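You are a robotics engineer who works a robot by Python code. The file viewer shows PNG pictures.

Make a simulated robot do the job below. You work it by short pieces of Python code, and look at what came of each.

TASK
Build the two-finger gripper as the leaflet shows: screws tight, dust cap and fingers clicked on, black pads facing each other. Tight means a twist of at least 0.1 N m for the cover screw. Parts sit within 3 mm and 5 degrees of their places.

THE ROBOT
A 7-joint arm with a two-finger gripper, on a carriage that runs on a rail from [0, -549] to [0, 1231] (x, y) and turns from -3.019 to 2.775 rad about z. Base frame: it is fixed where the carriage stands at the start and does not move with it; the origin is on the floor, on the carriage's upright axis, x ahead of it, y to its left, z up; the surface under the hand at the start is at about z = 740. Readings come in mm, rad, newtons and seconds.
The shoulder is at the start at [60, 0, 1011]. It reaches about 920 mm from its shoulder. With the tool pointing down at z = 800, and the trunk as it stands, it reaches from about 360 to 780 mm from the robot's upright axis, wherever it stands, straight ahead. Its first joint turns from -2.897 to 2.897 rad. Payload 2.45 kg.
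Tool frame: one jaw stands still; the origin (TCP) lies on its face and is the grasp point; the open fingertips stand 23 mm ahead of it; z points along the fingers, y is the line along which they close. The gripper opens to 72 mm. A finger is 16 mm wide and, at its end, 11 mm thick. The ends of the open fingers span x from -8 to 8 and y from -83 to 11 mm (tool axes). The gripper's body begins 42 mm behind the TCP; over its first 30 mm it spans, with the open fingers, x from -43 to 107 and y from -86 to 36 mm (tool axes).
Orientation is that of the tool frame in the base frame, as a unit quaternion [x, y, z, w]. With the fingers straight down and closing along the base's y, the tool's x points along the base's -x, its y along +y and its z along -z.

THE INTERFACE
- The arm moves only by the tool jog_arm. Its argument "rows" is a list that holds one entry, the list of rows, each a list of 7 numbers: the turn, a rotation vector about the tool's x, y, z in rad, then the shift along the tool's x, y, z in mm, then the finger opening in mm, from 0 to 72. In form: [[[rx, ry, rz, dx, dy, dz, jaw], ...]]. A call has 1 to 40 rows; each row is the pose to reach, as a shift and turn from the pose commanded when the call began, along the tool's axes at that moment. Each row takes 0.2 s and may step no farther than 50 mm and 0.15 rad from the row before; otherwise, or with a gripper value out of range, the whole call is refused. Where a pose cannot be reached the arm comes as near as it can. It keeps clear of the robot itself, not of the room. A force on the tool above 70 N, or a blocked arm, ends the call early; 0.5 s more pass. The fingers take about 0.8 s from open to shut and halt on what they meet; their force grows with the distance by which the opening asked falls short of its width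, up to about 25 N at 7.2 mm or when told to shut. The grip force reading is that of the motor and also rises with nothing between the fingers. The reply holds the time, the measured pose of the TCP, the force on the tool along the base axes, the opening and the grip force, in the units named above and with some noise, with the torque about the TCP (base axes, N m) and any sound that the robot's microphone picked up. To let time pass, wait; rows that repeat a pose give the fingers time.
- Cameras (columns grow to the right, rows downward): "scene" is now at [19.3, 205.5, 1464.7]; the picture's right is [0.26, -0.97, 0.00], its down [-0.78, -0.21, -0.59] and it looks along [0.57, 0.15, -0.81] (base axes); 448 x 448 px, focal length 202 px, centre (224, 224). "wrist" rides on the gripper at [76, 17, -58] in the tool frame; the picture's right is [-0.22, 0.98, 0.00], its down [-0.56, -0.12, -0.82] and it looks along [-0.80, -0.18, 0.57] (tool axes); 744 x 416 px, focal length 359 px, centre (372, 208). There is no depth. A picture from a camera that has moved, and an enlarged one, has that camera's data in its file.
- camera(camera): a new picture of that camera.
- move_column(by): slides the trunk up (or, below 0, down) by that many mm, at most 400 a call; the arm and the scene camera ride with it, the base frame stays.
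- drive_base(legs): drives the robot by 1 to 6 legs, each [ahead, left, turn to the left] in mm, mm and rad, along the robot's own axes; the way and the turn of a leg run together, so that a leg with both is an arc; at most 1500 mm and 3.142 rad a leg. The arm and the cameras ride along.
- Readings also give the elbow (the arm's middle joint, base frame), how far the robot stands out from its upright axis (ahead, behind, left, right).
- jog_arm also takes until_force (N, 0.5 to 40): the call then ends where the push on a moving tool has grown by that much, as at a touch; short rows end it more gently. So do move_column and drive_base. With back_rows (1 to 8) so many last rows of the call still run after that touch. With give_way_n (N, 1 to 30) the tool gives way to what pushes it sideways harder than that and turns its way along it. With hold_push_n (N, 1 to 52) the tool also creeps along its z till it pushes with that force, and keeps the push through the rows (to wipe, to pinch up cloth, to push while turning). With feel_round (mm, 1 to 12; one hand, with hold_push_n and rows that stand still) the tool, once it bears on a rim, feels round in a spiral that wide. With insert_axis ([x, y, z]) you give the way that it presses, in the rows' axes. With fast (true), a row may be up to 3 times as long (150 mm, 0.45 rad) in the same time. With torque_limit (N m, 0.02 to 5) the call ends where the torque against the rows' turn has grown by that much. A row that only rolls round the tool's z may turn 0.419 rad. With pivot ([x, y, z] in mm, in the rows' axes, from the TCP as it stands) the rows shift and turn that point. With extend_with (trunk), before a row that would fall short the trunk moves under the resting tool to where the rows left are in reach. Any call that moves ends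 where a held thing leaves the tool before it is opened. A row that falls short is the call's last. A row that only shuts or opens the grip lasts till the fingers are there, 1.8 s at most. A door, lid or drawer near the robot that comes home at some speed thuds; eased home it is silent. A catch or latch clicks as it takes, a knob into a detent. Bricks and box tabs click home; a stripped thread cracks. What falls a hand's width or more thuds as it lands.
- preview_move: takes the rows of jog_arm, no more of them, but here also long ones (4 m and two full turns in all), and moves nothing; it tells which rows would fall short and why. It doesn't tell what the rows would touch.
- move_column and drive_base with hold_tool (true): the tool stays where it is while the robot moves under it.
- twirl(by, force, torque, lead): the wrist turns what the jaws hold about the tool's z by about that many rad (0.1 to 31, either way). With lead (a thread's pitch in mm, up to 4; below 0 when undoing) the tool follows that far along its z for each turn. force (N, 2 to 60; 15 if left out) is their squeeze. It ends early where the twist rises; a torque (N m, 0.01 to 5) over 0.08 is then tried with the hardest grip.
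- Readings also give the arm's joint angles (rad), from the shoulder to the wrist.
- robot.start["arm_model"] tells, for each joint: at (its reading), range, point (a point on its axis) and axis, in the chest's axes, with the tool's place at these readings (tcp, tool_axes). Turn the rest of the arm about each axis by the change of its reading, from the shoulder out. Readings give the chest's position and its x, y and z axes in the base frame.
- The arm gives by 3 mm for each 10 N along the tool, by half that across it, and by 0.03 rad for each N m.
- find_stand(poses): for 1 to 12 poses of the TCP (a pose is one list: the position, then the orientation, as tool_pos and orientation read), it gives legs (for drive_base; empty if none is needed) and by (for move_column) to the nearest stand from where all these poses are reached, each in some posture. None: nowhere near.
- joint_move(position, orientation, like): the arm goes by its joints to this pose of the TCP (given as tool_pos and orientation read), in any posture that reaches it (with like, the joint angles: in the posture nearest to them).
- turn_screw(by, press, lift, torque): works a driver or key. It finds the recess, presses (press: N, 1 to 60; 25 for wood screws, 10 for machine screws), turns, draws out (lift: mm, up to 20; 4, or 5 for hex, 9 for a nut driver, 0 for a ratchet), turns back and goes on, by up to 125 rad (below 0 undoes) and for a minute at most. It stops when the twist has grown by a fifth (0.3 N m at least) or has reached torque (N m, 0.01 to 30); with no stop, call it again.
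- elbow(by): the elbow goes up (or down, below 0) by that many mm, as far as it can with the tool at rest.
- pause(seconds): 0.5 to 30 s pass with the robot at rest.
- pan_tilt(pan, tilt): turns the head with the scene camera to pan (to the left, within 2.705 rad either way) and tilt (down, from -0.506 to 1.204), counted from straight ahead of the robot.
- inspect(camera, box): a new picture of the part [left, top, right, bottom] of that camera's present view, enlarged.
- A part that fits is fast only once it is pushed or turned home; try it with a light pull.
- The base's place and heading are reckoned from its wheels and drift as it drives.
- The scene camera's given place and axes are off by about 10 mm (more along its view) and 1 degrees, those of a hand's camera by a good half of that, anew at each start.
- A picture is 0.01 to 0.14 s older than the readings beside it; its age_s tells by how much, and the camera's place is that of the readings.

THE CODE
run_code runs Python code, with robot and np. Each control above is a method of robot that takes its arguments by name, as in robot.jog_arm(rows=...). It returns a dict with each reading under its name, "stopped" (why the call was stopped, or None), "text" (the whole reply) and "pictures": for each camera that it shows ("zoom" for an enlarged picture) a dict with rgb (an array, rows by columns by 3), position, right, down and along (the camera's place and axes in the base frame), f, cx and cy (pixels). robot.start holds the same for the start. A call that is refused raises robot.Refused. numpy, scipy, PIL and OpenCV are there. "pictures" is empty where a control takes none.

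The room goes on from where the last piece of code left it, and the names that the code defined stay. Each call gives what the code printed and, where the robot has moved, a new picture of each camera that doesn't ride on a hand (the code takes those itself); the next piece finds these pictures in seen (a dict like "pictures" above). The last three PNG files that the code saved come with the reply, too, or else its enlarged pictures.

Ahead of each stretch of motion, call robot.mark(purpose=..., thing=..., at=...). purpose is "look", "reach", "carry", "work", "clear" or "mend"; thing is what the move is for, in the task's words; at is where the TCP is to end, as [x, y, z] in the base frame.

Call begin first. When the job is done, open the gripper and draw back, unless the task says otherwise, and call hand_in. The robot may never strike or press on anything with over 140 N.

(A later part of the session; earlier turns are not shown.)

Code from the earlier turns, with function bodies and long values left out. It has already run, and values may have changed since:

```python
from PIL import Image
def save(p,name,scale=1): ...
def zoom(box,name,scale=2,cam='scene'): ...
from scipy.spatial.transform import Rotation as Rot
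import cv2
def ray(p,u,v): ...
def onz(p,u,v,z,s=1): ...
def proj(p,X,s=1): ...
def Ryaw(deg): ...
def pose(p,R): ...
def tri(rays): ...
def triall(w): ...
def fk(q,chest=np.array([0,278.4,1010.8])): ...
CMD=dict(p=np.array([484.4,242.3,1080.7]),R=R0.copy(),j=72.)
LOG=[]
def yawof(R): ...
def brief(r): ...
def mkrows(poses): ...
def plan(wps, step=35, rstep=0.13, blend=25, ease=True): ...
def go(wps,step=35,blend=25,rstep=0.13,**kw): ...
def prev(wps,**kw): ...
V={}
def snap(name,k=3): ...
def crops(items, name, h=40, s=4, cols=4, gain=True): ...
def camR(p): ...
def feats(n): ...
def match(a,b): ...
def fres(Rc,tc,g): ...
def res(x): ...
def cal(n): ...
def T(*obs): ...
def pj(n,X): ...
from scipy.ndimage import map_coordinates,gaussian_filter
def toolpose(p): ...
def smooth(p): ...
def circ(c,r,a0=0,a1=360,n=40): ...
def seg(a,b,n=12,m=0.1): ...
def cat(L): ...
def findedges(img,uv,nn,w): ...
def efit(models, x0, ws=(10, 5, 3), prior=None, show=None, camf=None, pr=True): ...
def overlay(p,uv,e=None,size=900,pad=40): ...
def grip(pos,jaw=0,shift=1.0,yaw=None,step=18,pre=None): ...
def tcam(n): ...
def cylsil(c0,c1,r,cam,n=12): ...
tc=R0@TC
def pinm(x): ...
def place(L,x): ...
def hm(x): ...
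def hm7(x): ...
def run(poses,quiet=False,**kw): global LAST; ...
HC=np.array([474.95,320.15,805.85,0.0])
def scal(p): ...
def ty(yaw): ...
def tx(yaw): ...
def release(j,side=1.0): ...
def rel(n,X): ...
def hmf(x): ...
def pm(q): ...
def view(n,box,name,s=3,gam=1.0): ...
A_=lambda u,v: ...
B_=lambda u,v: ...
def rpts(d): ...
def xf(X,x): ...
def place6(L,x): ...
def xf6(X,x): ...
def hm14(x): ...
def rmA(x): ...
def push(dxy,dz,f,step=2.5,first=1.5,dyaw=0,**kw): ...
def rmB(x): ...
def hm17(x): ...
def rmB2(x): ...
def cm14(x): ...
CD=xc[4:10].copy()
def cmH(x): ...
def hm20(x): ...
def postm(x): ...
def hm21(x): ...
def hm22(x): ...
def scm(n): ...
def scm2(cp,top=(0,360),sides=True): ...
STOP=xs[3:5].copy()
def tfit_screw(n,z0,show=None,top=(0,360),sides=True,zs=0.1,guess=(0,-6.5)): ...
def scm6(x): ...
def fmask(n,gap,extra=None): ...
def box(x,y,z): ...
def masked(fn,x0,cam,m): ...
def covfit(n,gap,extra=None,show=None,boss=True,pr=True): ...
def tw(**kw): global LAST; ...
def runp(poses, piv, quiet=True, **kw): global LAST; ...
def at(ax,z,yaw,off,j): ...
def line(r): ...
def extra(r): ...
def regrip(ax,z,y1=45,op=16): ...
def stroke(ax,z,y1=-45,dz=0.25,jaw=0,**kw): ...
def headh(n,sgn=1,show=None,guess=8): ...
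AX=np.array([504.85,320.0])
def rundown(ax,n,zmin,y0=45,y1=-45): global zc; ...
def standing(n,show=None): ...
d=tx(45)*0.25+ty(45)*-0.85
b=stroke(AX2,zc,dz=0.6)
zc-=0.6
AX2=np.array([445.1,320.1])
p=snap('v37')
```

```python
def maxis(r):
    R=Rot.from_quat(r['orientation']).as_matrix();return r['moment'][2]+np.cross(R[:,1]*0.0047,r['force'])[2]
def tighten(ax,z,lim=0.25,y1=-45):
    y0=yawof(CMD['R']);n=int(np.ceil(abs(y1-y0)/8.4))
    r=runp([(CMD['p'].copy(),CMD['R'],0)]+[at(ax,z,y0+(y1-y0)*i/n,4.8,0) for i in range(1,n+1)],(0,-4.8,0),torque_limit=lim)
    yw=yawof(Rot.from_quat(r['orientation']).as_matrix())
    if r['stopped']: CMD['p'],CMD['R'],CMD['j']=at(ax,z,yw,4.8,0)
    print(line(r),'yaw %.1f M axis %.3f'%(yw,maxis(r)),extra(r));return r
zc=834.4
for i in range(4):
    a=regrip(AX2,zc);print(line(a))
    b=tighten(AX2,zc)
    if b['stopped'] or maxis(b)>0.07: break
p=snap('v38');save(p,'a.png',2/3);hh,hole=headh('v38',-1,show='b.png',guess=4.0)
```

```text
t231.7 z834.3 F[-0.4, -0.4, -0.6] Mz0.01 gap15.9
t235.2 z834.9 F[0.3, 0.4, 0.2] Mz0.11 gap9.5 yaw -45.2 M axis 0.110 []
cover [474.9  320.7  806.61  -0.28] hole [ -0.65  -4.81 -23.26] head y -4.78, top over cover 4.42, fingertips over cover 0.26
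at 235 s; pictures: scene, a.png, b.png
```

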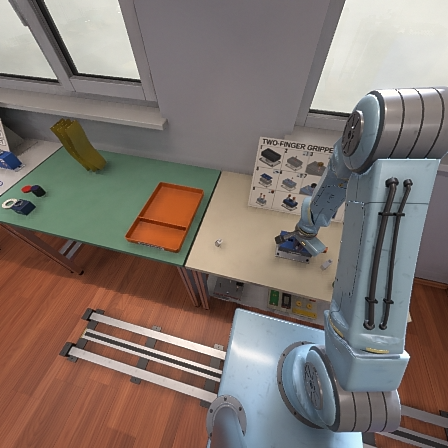

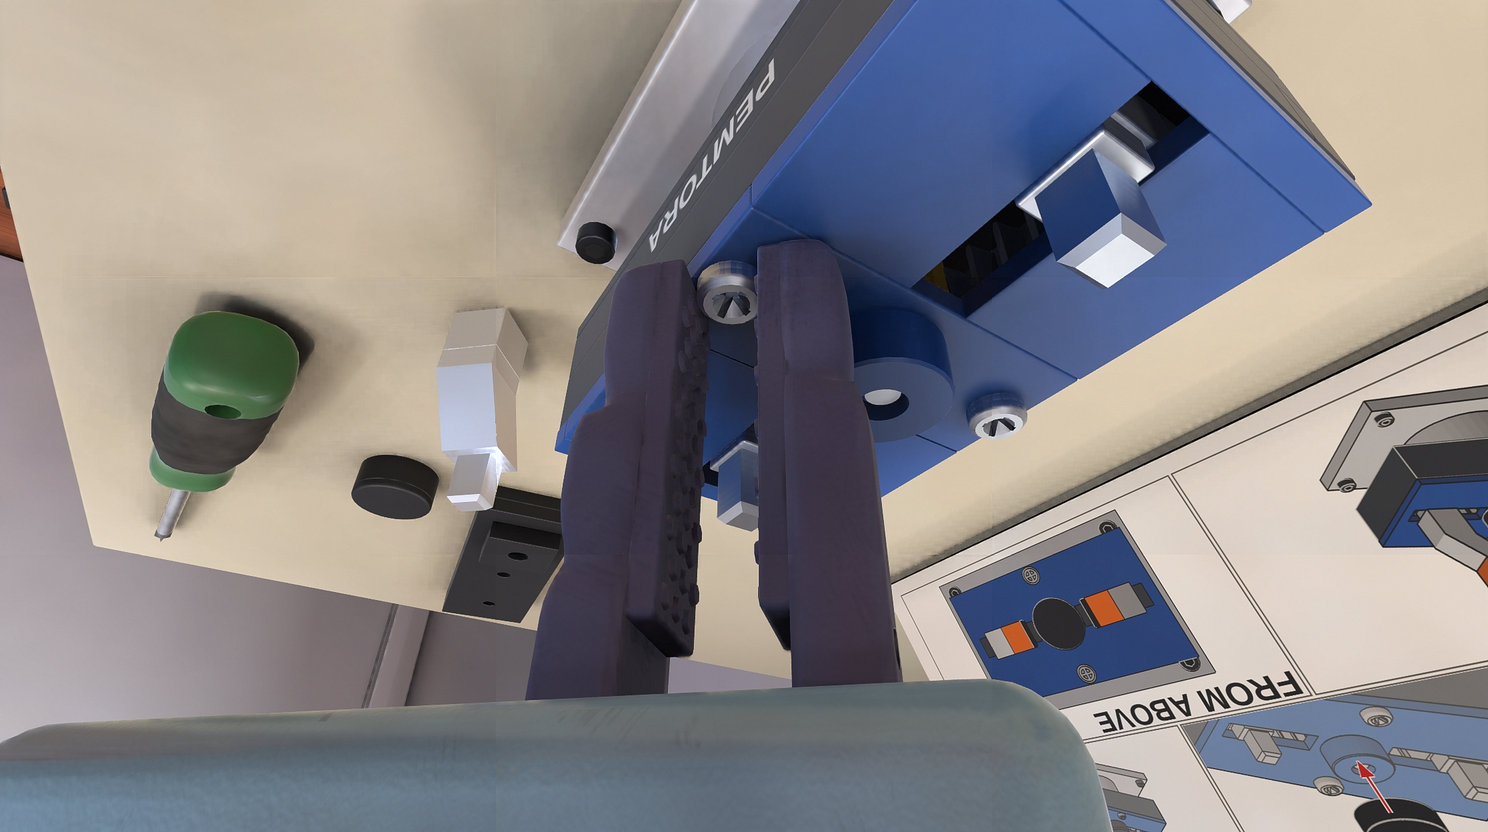

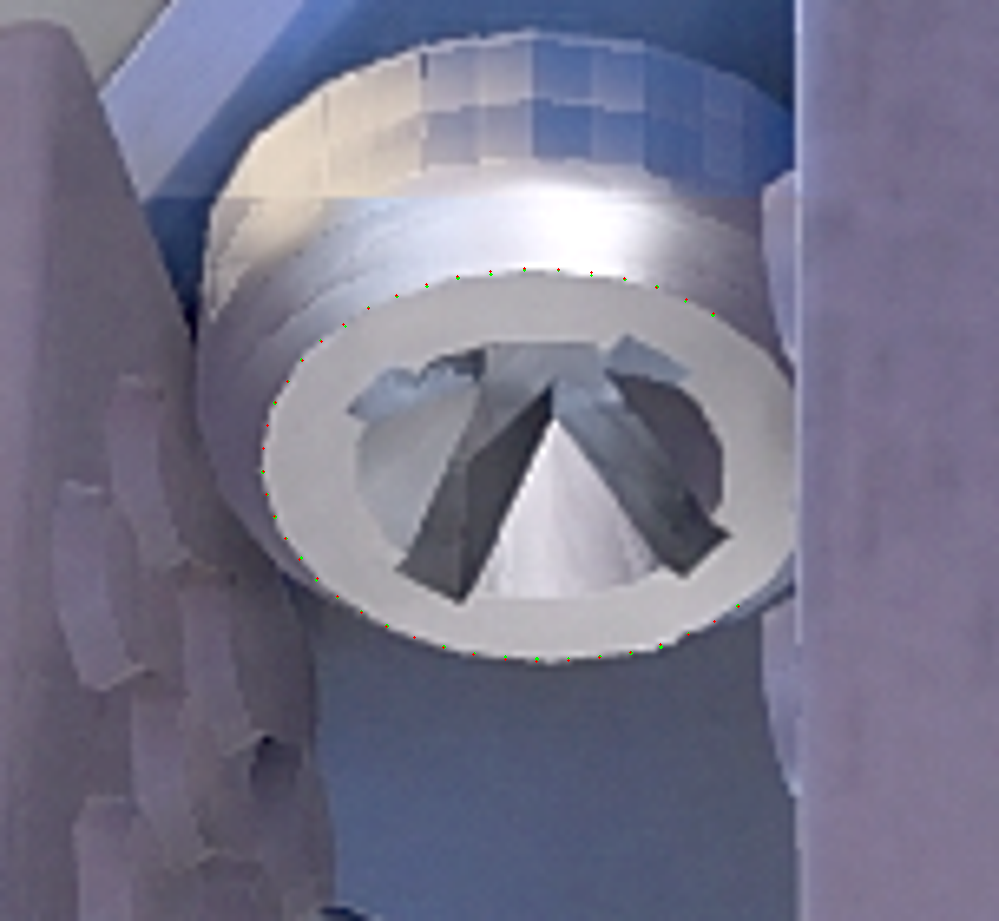

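```python
for i in range(4):
    r=robot.pause(seconds=0.5);print(r['t'],r['moment'],r['force'],r.get('mean force'),round(maxis(r),3))
print(r['text'])
free=[l[0]['moment'][2] for l in LOG if l[0]['finger_gap']>14 and l[0]['grasp_force']<2];print(np.mean(free),np.std(free),len(free))
```

```text
235.7 [-0.01, -0.01, -0.03] [0.9, -0.4, 0.7] [0.4, -0.09, 0.35] -0.034
236.2 [0.02, -0.03, 0.01] [1.7, -0.4, 0.6] [0.63, -0.52, 0.2] 0.003
236.7 [-0.01, -0.03, 0.0] [1.4, -0.7, 0.1] [0.93, -0.96, 0.16] -0.007
237.2 [0.01, 0.0, -0.01] [0.3, 0.4, 1.6] [0.58, -0.44, 0.23] -0.01
t: 237.2
tool_pos: [448.8, 324.5, 834.9]
orientation: [0.383, 0.924, 0.0, 0.0]
force: [0.3, 0.4, 1.6]
mean force: [0.58, -0.44, 0.23]
moment: [0.01, 0.0, -0.01]
finger_gap: 9.5
grasp_force: 25.1
joint angles: [-0.255, 0.63, -0.173, 2.248, 0.272, 0.333, 0.475]
elbow: [321.5, 342.9, 1314.5]
trunk travel left (down, up): [-494.0, 96.0]
robot x, y, heading: [-2.3, 279.7, 0.005]
stands out: [504.0, 228.0, 1162.0, 1038.0]
chest position: [0.6, 279.5, 1010.3]
chest axes: [[1.0, 0.0001, 0.0], [-0.0001, 1.0, 0.0], [0.0, 0.0, 1.0]]
head pan, tilt: [0.258, 0.942]
0.00019230769230769185 0.01956157778513244 52
at 237 s; pictures: scene
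```

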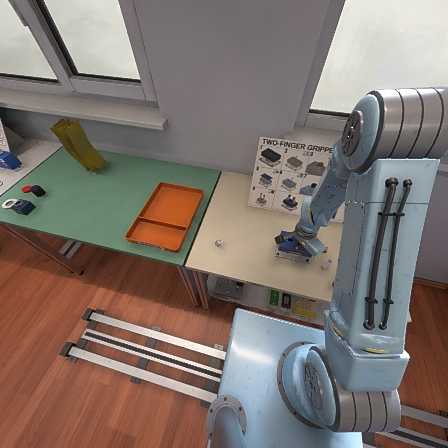

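```python
def twist(ax,z,dy,lim,n=3):
    y0=yawof(CMD['R'])
    r=runp([at(ax,z,y0+dy*i/n,4.8,0) for i in range(1,n+1)],(0,-4.8,0),torque_limit=lim)
    yw=yawof(Rot.from_quat(r['orientation']).as_matrix())
    if r['stopped']: CMD['p'],CMD['R'],CMD['j']=at(ax,z,yw,4.8,0)
    print(line(r),'yaw %.1f M axis %.3f'%(yw,maxis(r)),extra(r));return r
r=twist(AX2,zc,-15,0.16)
p=snap('v39');hh,hole=headh('v39',-1,show='b.png',guess=4.4)
```

```text
t238.5 z833.7 F[0.8, -0.8, -0.3] Mz0.05 gap9.5 yaw -59.7 M axis 0.045 []
cover [475.1  320.   806.09  -0.3 ] hole [ -0.13  -4.84 -23.34] head y -4.74, top over cover 4.17, fingertips over cover 0.34
at 238 s; pictures: scene, b.png
```

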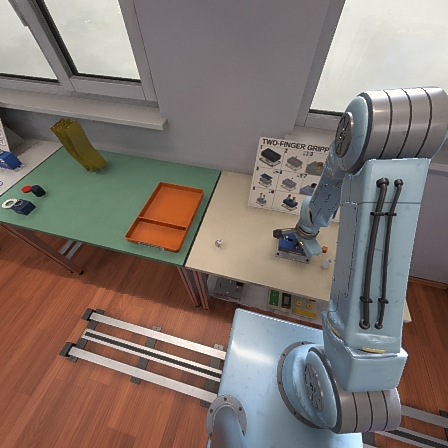

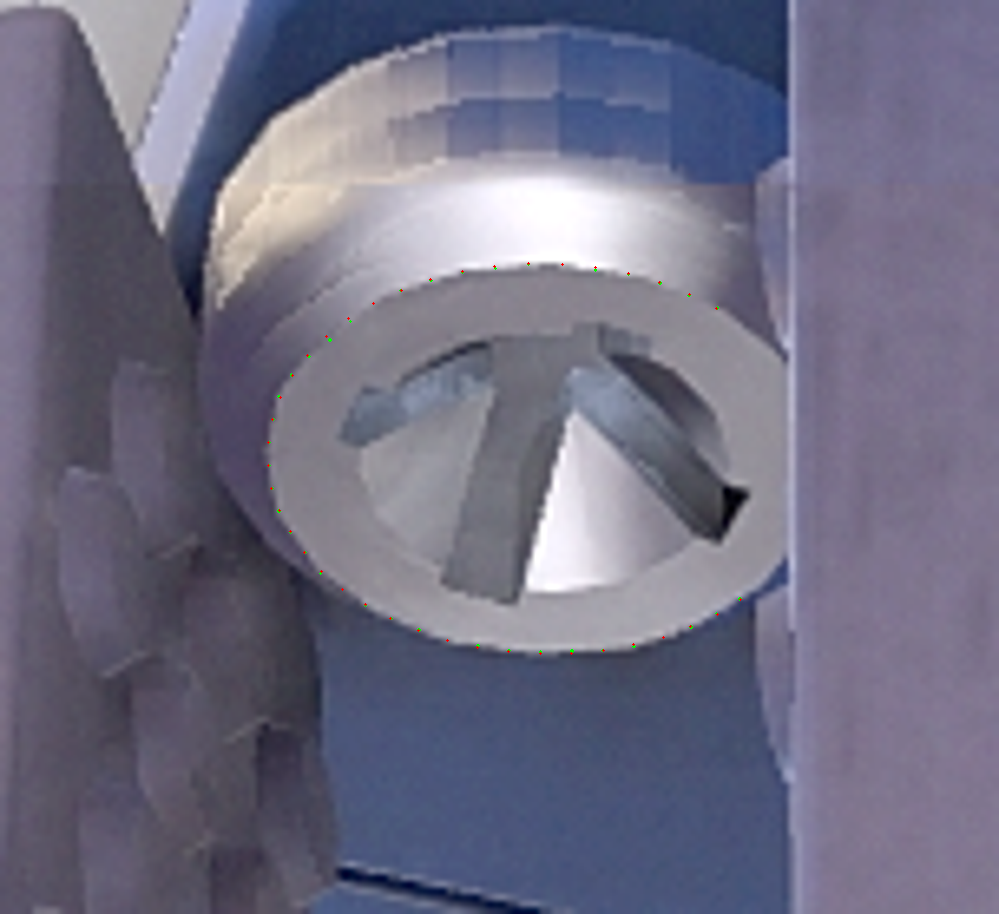

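```python
zc=834.6
a=regrip(AX2,zc,y1=25);print(line(a))
r=tw(by=1.0,force=60,torque=0.13,lead=1.0)
p=snap('v40');hh,hole=headh('v40',-1,show='b.png',guess=4.3)
```

```text
t240.6 z834.3 F[-0.4, 1.3, -0.2] Mz0.00 gap15.6
t 245.4 pos [444.5 326.6 834.2] cmd [444.35 325.9  834.33] fk [444.27 325.55 834.39] yaw -32.05 tilt [0.36 0.02] F [3.4, 2.5, -0.1] M [0.07, -0.07, 0.04] gap 17.7 0.1 q [-0.218, 0.621, -0.119, 2.265, 0.195, 0.304, 0.344] trunk -494.0
   >> mean force: [1.9, 1.33, 0.41]
   >> fingers rolled: 0.995
   >> strokes: 1
cover [475.01 320.03 806.39   0.03] hole [  3.51  -5.32 -23.23] head y -5.16, top over cover 4.13, fingertips over cover 0.23
at 245 s; pictures: scene, b.png
```

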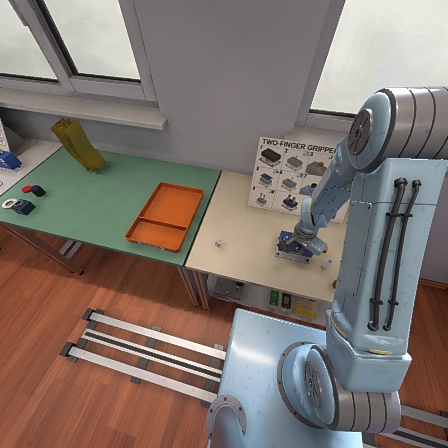

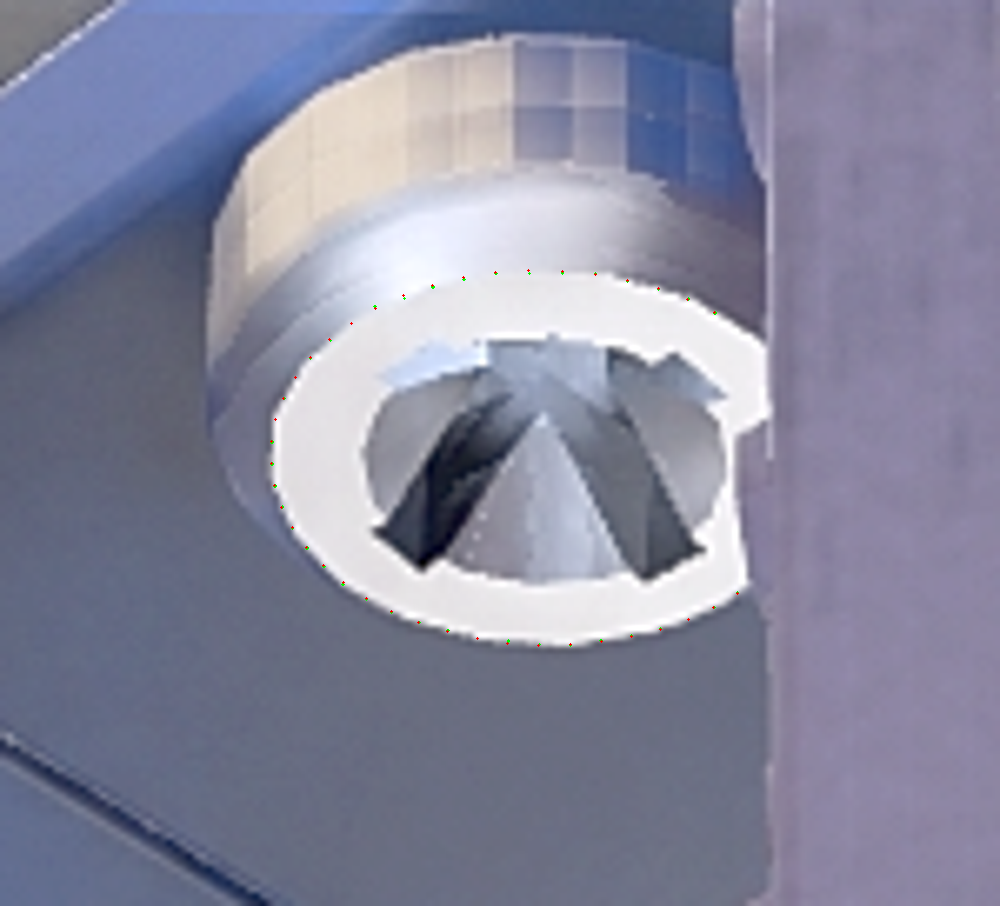

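```python
def crossang(n,sgn):
    hh,hole=headh(n,sgn,guess=4.3);c=tcam(n)
    q=efit({n:lambda x:circ((hole[0],x[0],hole[2]+x[1]),STOP[0]*1.01,130,400)},[hole[1],hh],camf=tcam,ws=(4,2),pr=False);ctr=np.array([hole[0],q[0],hole[2]+q[1]])
    g=np.asarray(V[n]['rgb']).astype(float).mean(2);a=np.radians(np.arange(360))
    def ring(r): uv=proj(c,circ(ctr,r,n=360)[0])-0.5;return map_coordinates(g,[uv[:,1],uv[:,0]],order=1)
    I=ring(3.12);d=np.clip(np.abs(I-np.median(I))/15,0,1);ang=np.degrees(np.angle((d*np.exp(4j*a)).sum()))/4
    w=(ang+yawof(toolpose(V[n])[1]))%90;print('   ',n,'cross angle in the room %.1f'%w);return w
for n in ('v36','v37','v38','v39','v40'): crossang(n,-1)
zc=834.6
a=regrip(AX2,zc,y1=30);print(line(a))
def brisk(ax,z,lim,dy=-66,n=3):
    y0=yawof(CMD['R'])
    r=runp([(CMD['p'].copy(),CMD['R'],0)]+[at(ax,z,y0+dy*i/n,4.8,0) for i in range(1,n+1)],(0,-4.8,0),torque_limit=lim,fast=True)
    yw=yawof(Rot.from_quat(r['orientation']).as_matrix())
    if r['stopped']: CMD['p'],CMD['R'],CMD['j']=at(ax,z,yw,4.8,0)
    print(line(r),'yaw %.1f M axis %.3f'%(yw,maxis(r)),extra(r));return r
r=brisk(AX2,zc,0.15)
p=snap('v41');crossang('v41',-1);crops([('v41',1095,440)],'a.png',h=90,s=4)
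```

```text
cover [474.82 320.58 806.17  -0.22] hole [ -0.3   -4.77 -25.54] head y -5.10, top over cover 3.07, fingertips over cover 2.54
    v36 cross angle in the room 38.4
cover [475.   320.71 806.82  -0.19] hole [ -0.3   -4.52 -24.01] head y -4.49, top over cover 4.45, fingertips over cover 1.01
    v37 cross angle in the room 17.4
cover [474.9  320.7  806.61  -0.28] hole [ -0.65  -4.81 -23.26] head y -4.78, top over cover 4.42, fingertips over cover 0.26
    v38 cross angle in the room 82.4
cover [475.1  320.   806.09  -0.3 ] hole [ -0.13  -4.84 -23.34] head y -4.74, top over cover 4.17, fingertips over cover 0.34
    v39 cross angle in the room 85.4
cover [475.01 320.03 806.39   0.03] hole [  3.51  -5.32 -23.23] head y -5.16, top over cover 4.13, fingertips over cover 0.23
    v40 cross angle in the room 85.7
t247.1 z834.8 F[-0.3, 0.3, 0.3] Mz0.03 gap17.7
t249.0 z835.4 F[-2.3, 0.9, 4.0] Mz0.16 gap9.1 yaw -36.1 M axis 0.171 []
cover [475.36 320.53 806.46  -0.1 ] hole [  0.42  -4.55 -24.12] head y -4.56, top over cover 4.31, fingertips over cover 1.12
    v41 cross angle in the room 85.8
at 249 s; pictures: scene, a.png
```

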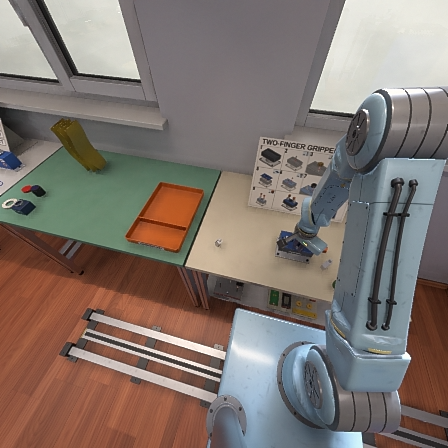

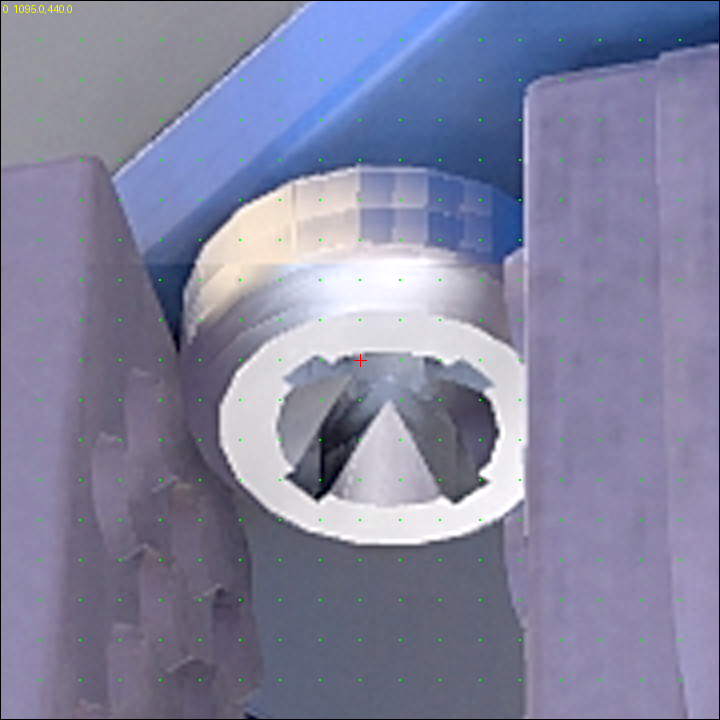

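```python
crossang('v31',1)
p0=CMD['p'].copy();y0=yawof(CMD['R'])
robot.mark(purpose='reach',thing='first cover screw',at=list(at(AX,834.5,45,5.4,0)[0]))
r=run([(p0,CMD['R'],17)],quiet=True)
ps=plan([(p0+ty(y0)*2.5+[0,0,3],None,None),(p0+ty(y0)*3+[0,0,20],y0+12,None),(at(AX,855,35,8.3,0)[0],35,None),(at(AX,834.5,45,8.0,0)[0],45,None)],blend=8,step=25,rstep=0.145)
r=run(ps+[at(AX,834.5,45,5.4,17)])
robot.mark(purpose='work',thing='first cover screw',at=list(at(AX,834.5,-45,4.8,0)[0]))
zc=834.5
r=brisk(AX,zc,0.3,dy=-84,n=4)
p=snap('v42');crossang('v42',1);save(p,'a.png',2/3)
```

```text
cover [475.41 320.19 806.21  -0.1 ] hole [  0.5   -4.83 -24.61] head y -4.64, top over cover 4.29, fingertips over cover 1.61
    v31 cross angle in the room 20.9
t 253.0 pos [500.2 323.4 834.8] cmd [501.03 323.82 834.5 ] fk [500.89 323.58 834.85] yaw 44.77 tilt [-0.06 -0.15] F [-0.3, 0.1, 0.3] M [-0.04, 0.02, 0.03] gap 17.2 0.1 q [0.016, 0.686, 0.154, 2.075, -0.372, 0.457, -0.557] trunk -494.0
   >> joints allow a turn about the tool's z of: [6.109, -2.967]
t254.6 z834.7 F[-0.2, 2.6, 0.0] Mz0.02 gap8.7 yaw -39.5 M axis 0.029 []
cover [475.15 320.28 805.77  -0.13] hole [  1.04  -4.78 -24.13] head y -4.60, top over cover 4.08, fingertips over cover 1.13
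    v42 cross angle in the room 25.7
at 255 s; pictures: scene, a.png
```

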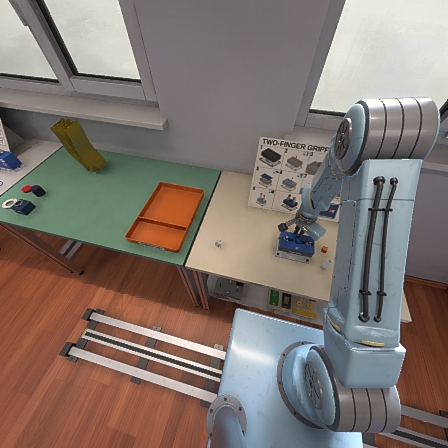

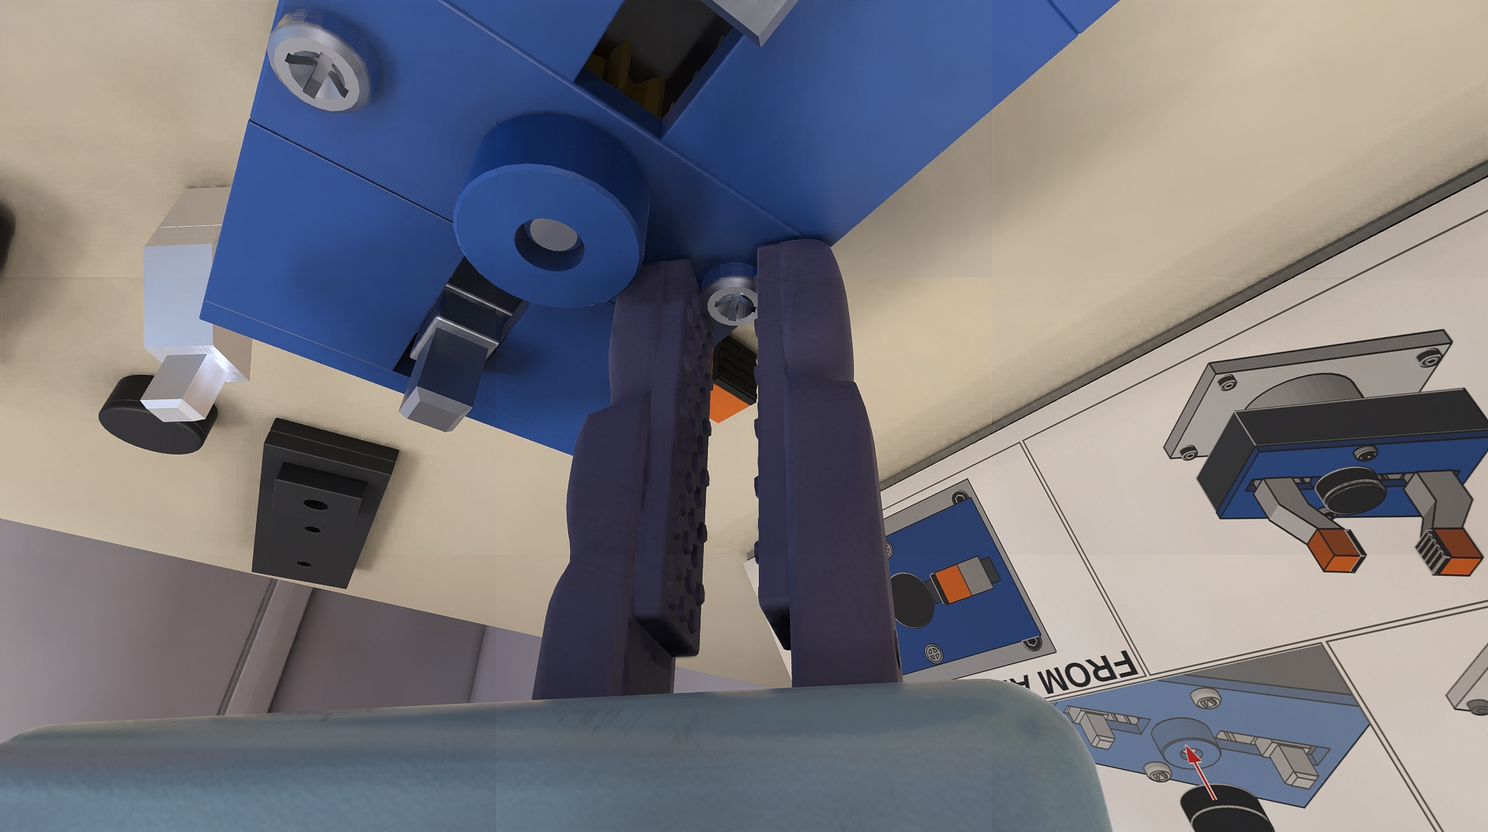

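```python
zc=834.1;prevang=25.7
for i in range(3):
    a=regrip(AX,zc,y1=40);r=brisk(AX,zc,0.3,dy=-70,n=3)
    n='v43_%d'%i;p=snap(n);w=crossang(n,1);turned=(prevang-w+10)%90-10;prevang=w;print('turned',turned)
    if r['stopped'] or turned<55: break
save(p,'a.png',2/3)
```

```text
t258.0 z834.6 F[0.0, 2.5, 0.0] Mz0.06 gap9.7 yaw -30.1 M axis 0.066 []
cover [474.46 319.95 806.    -0.14] hole [  0.73  -5.24 -23.49] head y -4.99, top over cover 4.08, fingertips over cover 0.49
    v43_0 cross angle in the room 89.5
turned 26.205174108117205
at 258 s; pictures: scene, a.png
```

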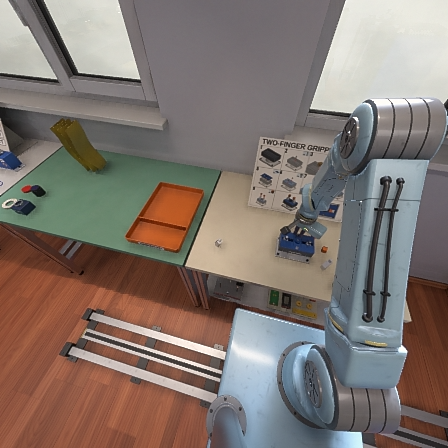

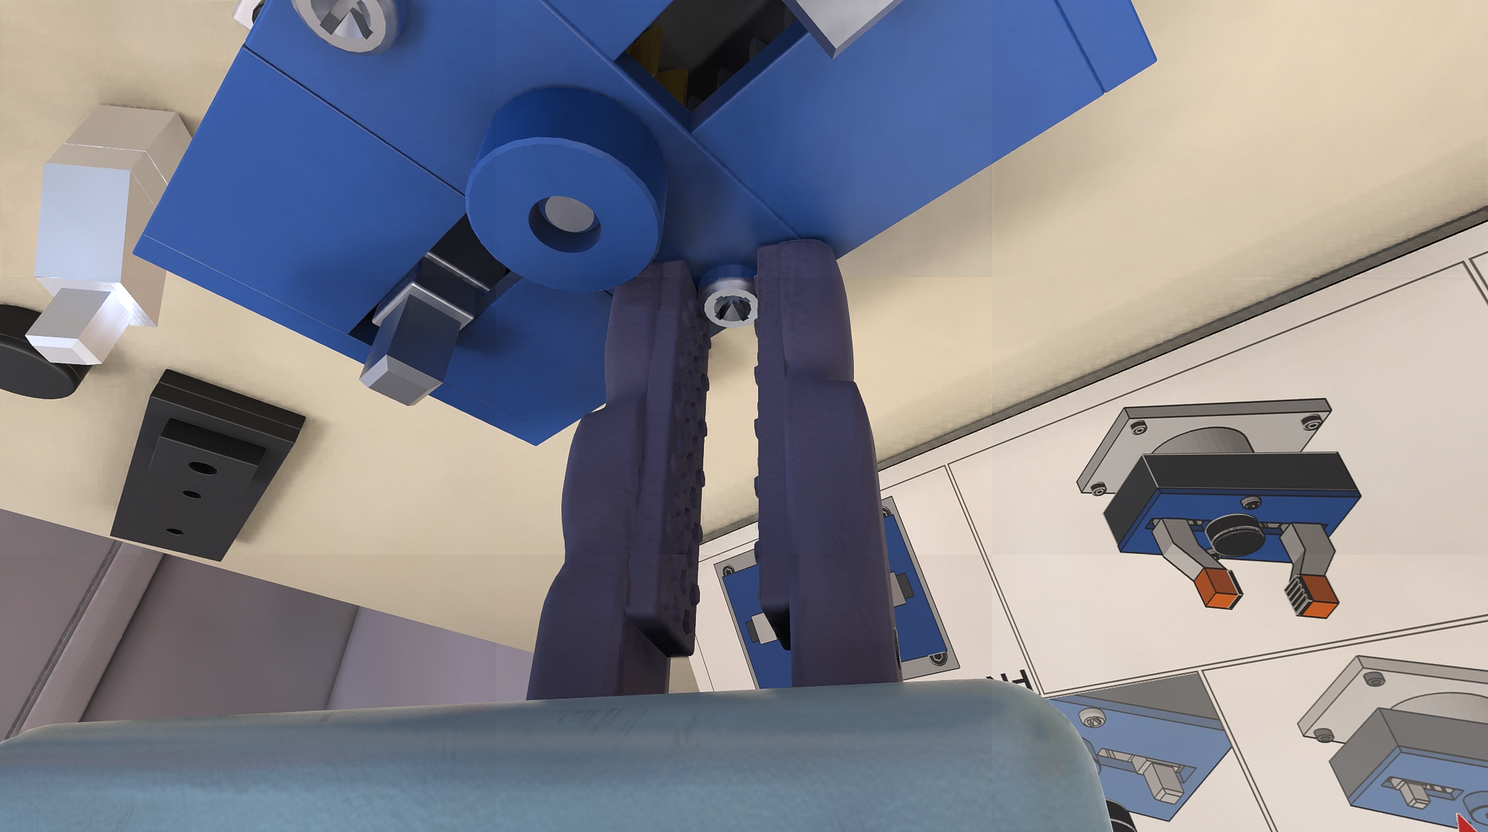

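```python
zc=834.4
a=regrip(AX,zc,y1=35);r=brisk(AX,zc,0.11,dy=-70,n=3)
p=snap('v44');w=crossang('v44',1)
def topview(n,ctr,half=7,s=40):
    c=cal(n);g=(np.arange(2*half*s)+.5)/s-half;X=np.stack(np.broadcast_arrays(ctr[0]-g[:,None],ctr[1]-g[None,:],ctr[2]),-1)
    uv=(proj(c,X)-0.5).astype(np.float32);return cv2.remap(np.asarray(V[n]['rgb']),uv[...,0],uv[...,1],cv2.INTER_CUBIC)
Image.fromarray(np.hstack([topview('v43_0',(504.6,320,814.9),6,30),topview('v44',(504.9,320,815),6,30),topview('v38',(445,320.5,815.5),6,30),topview('v42',(445.1,320.4,814.7),6,30)])).save('a.png')
```

```text
t 261.4 pos [504.4 325.7 834.2] cmd [507.6  323.93 834.4 ] fk [503.73 324.9  834.22] yaw 8.02 tilt [0.23 0.02] F [1.0, 0.4, 0.8] M [0.09, -0.03, -0.02] gap 9.5 24.7 q [-0.091, 0.686, 0.017, 2.063, -0.14, 0.454, -0.129] trunk -494.0
   >> joints allow a turn about the tool's z of: [5.411, -3.665]
   >> stopped in row 3: the torque grew by the amount asked; the commanded pose is now the measured one
t261.4 z834.2 F[1.0, 0.4, 0.8] Mz-0.02 gap9.5 yaw 8.0 M axis -0.025 ['stopped in row 3: the torque grew by the amount asked; the commanded pose is now the measured one']
cover [474.66 320.   806.14   0.13] hole [ -0.11  -5.1  -23.37] head y -4.82, top over cover 4.26, fingertips over cover 0.37
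    v44 cross angle in the room 77.4
at 261 s; pictures: scene, a.png
```

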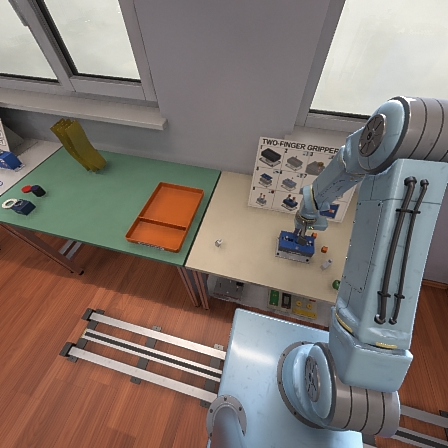

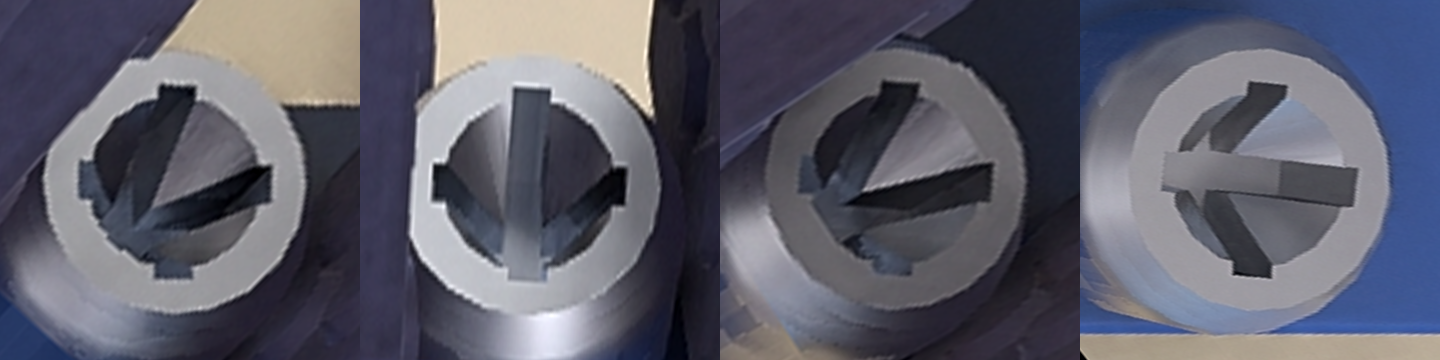

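```python
CMD['p']=np.array([504.0,325.1,834.2])
print(T(('v37',396*1.5,500*1.5),('v30',227*1.5,455*1.5)))
p0=CMD['p'].copy();CP=np.array([421,91.3,0.]);tg=CP+ty(0)*17.2
robot.mark(purpose='clear',thing='first cover screw',at=list(p0+[0,0,32]))
r=run([(p0,CMD['R'],17)],quiet=True)
robot.mark(purpose='reach',thing='dust cap',at=list(tg+[0,0,766]))
r=go([(p0+ty(8)*2+[0,0,3],None,None),(p0+ty(8)*2.5+[0,0,36],None,None),(tg+[10,15,862],0,42),(tg+[0,0,790],0,None)],blend=18)
p=snap('v45');save(p,'a.png',2/3)
def capm(cp):
    def f(x):
        X,Y,z0,R,Hh=x;a=np.degrees(np.arctan2(cp[1]-Y,cp[0]-X))
        return cat(cylsil((X,Y,z0),(X,Y,z0+Hh),R,cp,6)+[circ((X,Y,z0),R,a-75,a+75,24),circ((X,Y,z0+Hh),R,a+100,a+260,24)])
    return f
xk=efit({'v45':capm(cal('v45')['position'])},[421,91.3,740.6,15.2,13],ws=(20,10,4,3),prior=[5,5,.02,1,2],show='b.png');print(rel('v45',xk))
```

```text
(array([422.88,  92.47, 752.59]), 1.48)
t 265.0 pos [419.9 108.2 790.6] cmd [421.  108.5 790. ] fk [420.52 107.91 789.28] yaw 0.34 tilt [ 0.23 -0.11] F [-0.5, 0.2, 0.0] M [0.02, 0.0, 0.0] gap 41.4 0.1 q [0.457, 0.745, 0.019, 2.22, -0.124, 0.199, -0.426] trunk -494.0
   >> joints allow a turn about the tool's z of: [5.061, -3.491]
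fit [421.83  91.19 740.6   15.27  13.24] sd [0.08 0.04 0.02 0.05 0.13] med|res| 0.26 n 65
[  1.03 -16.99 -49.07]
at 265 s; pictures: scene, a.png, b.png
```

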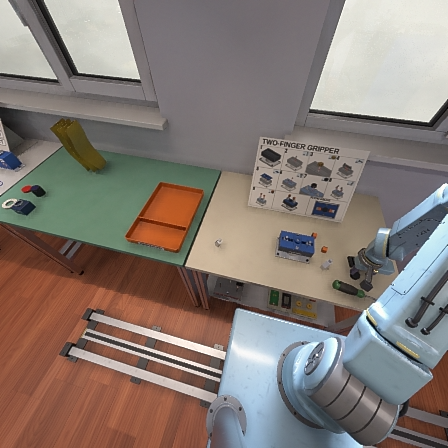

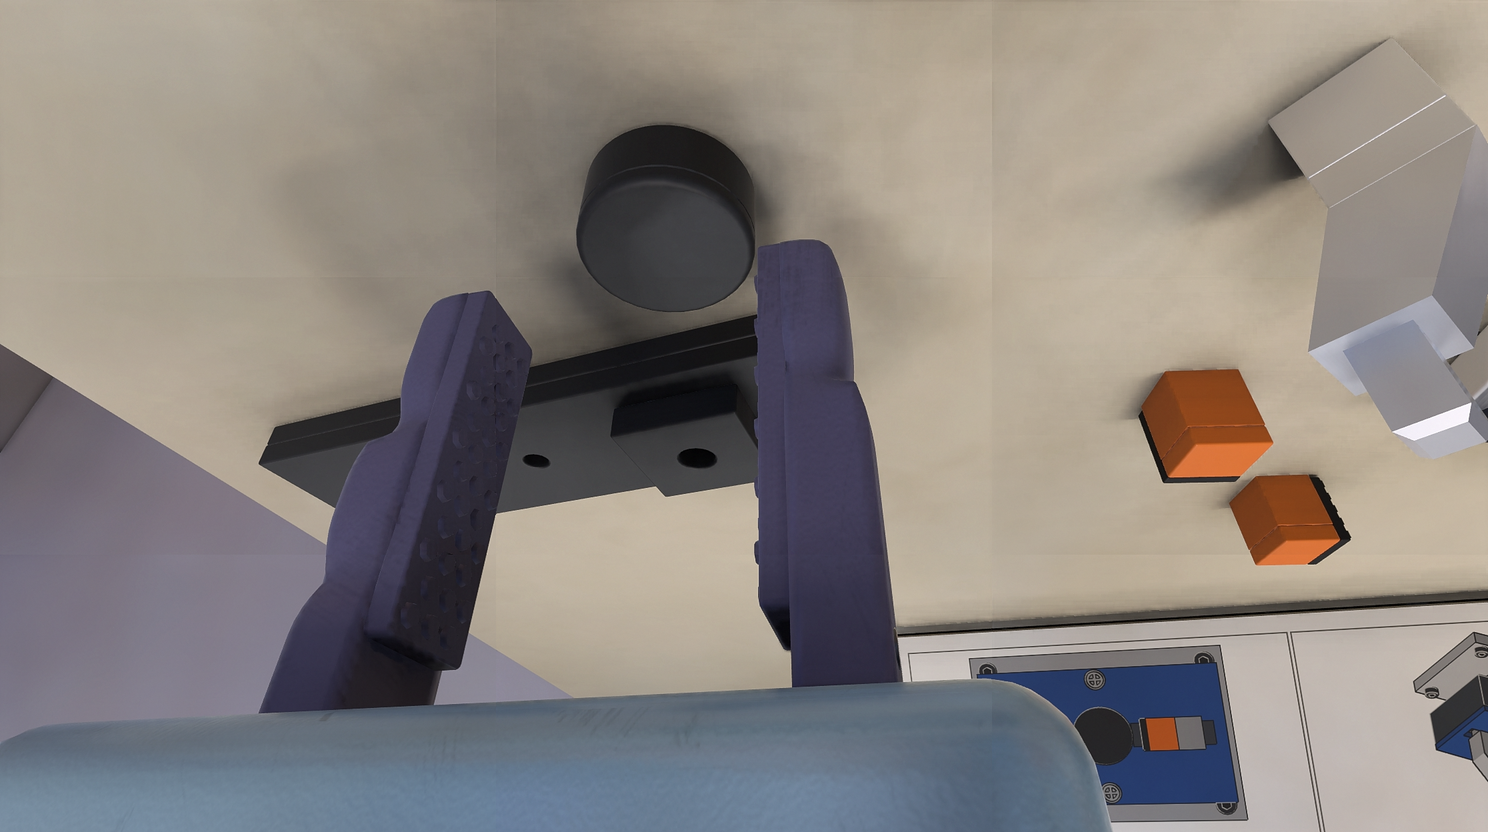

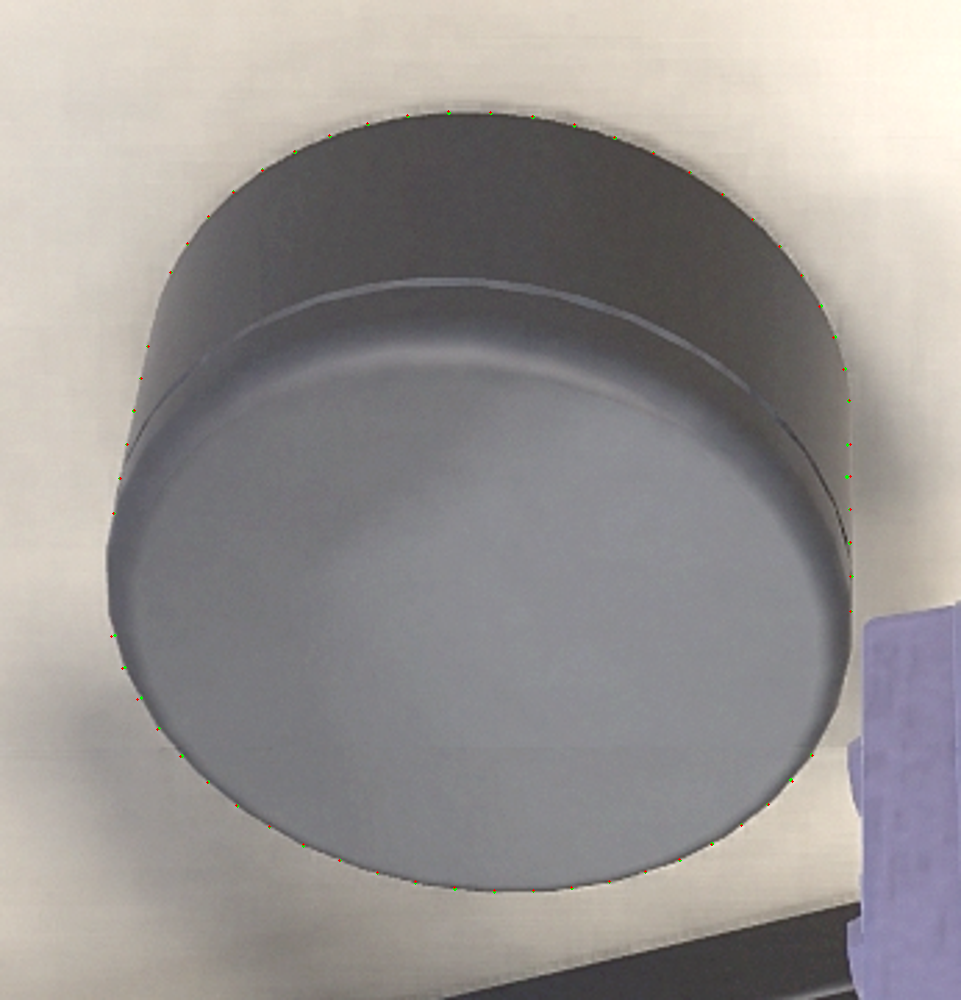

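```python
KD=xk[3:5].copy()
tg=CMD['p']+[1.1,-0.4,0];tg[2]=767.8
r=grip(tg,shift=1.3)
if 28<r['finger_gap']<32:
    th=HC[:3]*[1,1,0]+[0,14.6,0]
    robot.mark(purpose='carry',thing='dust cap',at=list(th+[0,0,838]))
    r=go([(tg*[1,1,0]+[0,0,845],None,None),(tg*[1,1,0]+[12,55,874],None,None),(th+[-2,-14,874],None,None),(th+[0,0,854],None,None)],blend=25)
p=snap('v46');save(p,'a.png',2/3)
```

```text
t 266.6 pos [422.7 105.8 769.1] cmd [422.1 106.8 767.8] fk [421.92 105.44 767.61] yaw 0.34 tilt [ 0.34 -0.11] F [-0.8, 1.5, -0.8] M [-0.01, 0.01, 0.02] gap 29.6 24.5 q [0.457, 0.803, 0.014, 2.203, -0.115, 0.152, -0.414] trunk -494.0
   >> joints allow a turn about the tool's z of: [5.061, -3.665]
t 269.2 pos [475.3 335.3 855.4] cmd [474.95 334.75 854.  ] fk [473.76 334.6  853.67] yaw 0.11 tilt [0.11 0.11] F [0.3, -0.1, 0.0] M [-0.05, 0.02, 0.0] gap 29.6 24.9 q [-0.141, 0.606, -0.01, 2.159, -0.082, 0.435, -0.007] trunk -494.0
   >> joints allow a turn about the tool's z of: [5.411, -3.84]
at 269 s; pictures: scene, a.png
```

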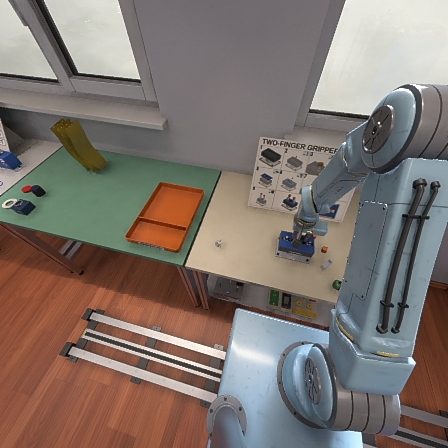

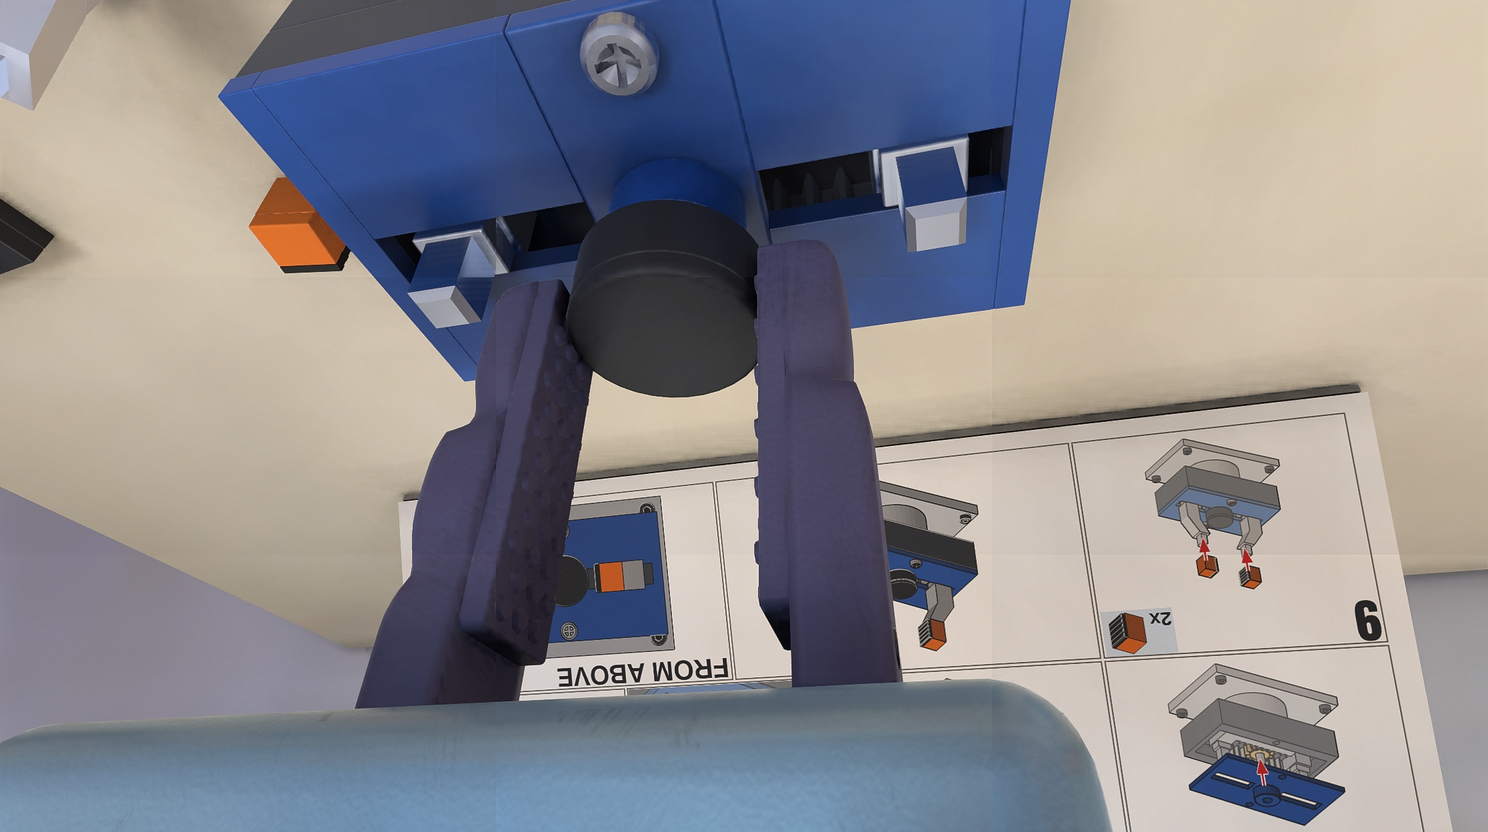

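```python
def capH(x):
    R,Hh=KD;return cat([circ(x[:3],R,115,235,24),circ(np.array(x[:3])+[0,0,Hh],R,-85,35,24)]+[cylsil(x[:3],np.array(x[:3])+[0,0,Hh],R,tc,6)[0]])
xk=efit({'v46':capH},[0,-14.7,-27.5],camf=tcam,ws=(14,6,3),show='a.png')
xcv=covfit('v46',29.6,box((-16,16),(-31,1),(-28,-13)),boss=False,show='b.png');b=rel('v46',xcv[:3]+[0,0,CD[2]]);print(b,b-xk)
pa=efit({'v46':postm},list(xcv[:3]+[0,42,20.3])+[0],ws=(12,5,3),prior=[2,2,.02,1])
pb=efit({'v46':postm},list(xcv[:3]+[0,-42,20.3])+[0],ws=(12,5,3),prior=[2,2,.02,1]);print(pa-xcv,pb-xcv)
```

```text
fit [ -0.14 -14.9  -27.75] sd [0.1  0.06 0.1 ] med|res| 0.25 n 54
fit [474.47 320.05 806.19   0.02] sd [0.04 0.03 0.05 0.04] med|res| 0.17 n 75
[  0.19 -14.89 -32.17] [ 0.34  0.01 -4.42]
fit [473.73 362.31 826.49   0.74] sd [0.03 0.02 0.02 0.4 ] med|res| 0.15 n 64
fit [474.47 278.35 826.49  -0.29] sd [0.04 0.03 0.02 0.38] med|res| 0.13 n 64
[-0.75 42.26 20.3   0.72] [  0.   -41.71  20.3   -0.32]
at 269 s; pictures: a.png, b.png
```

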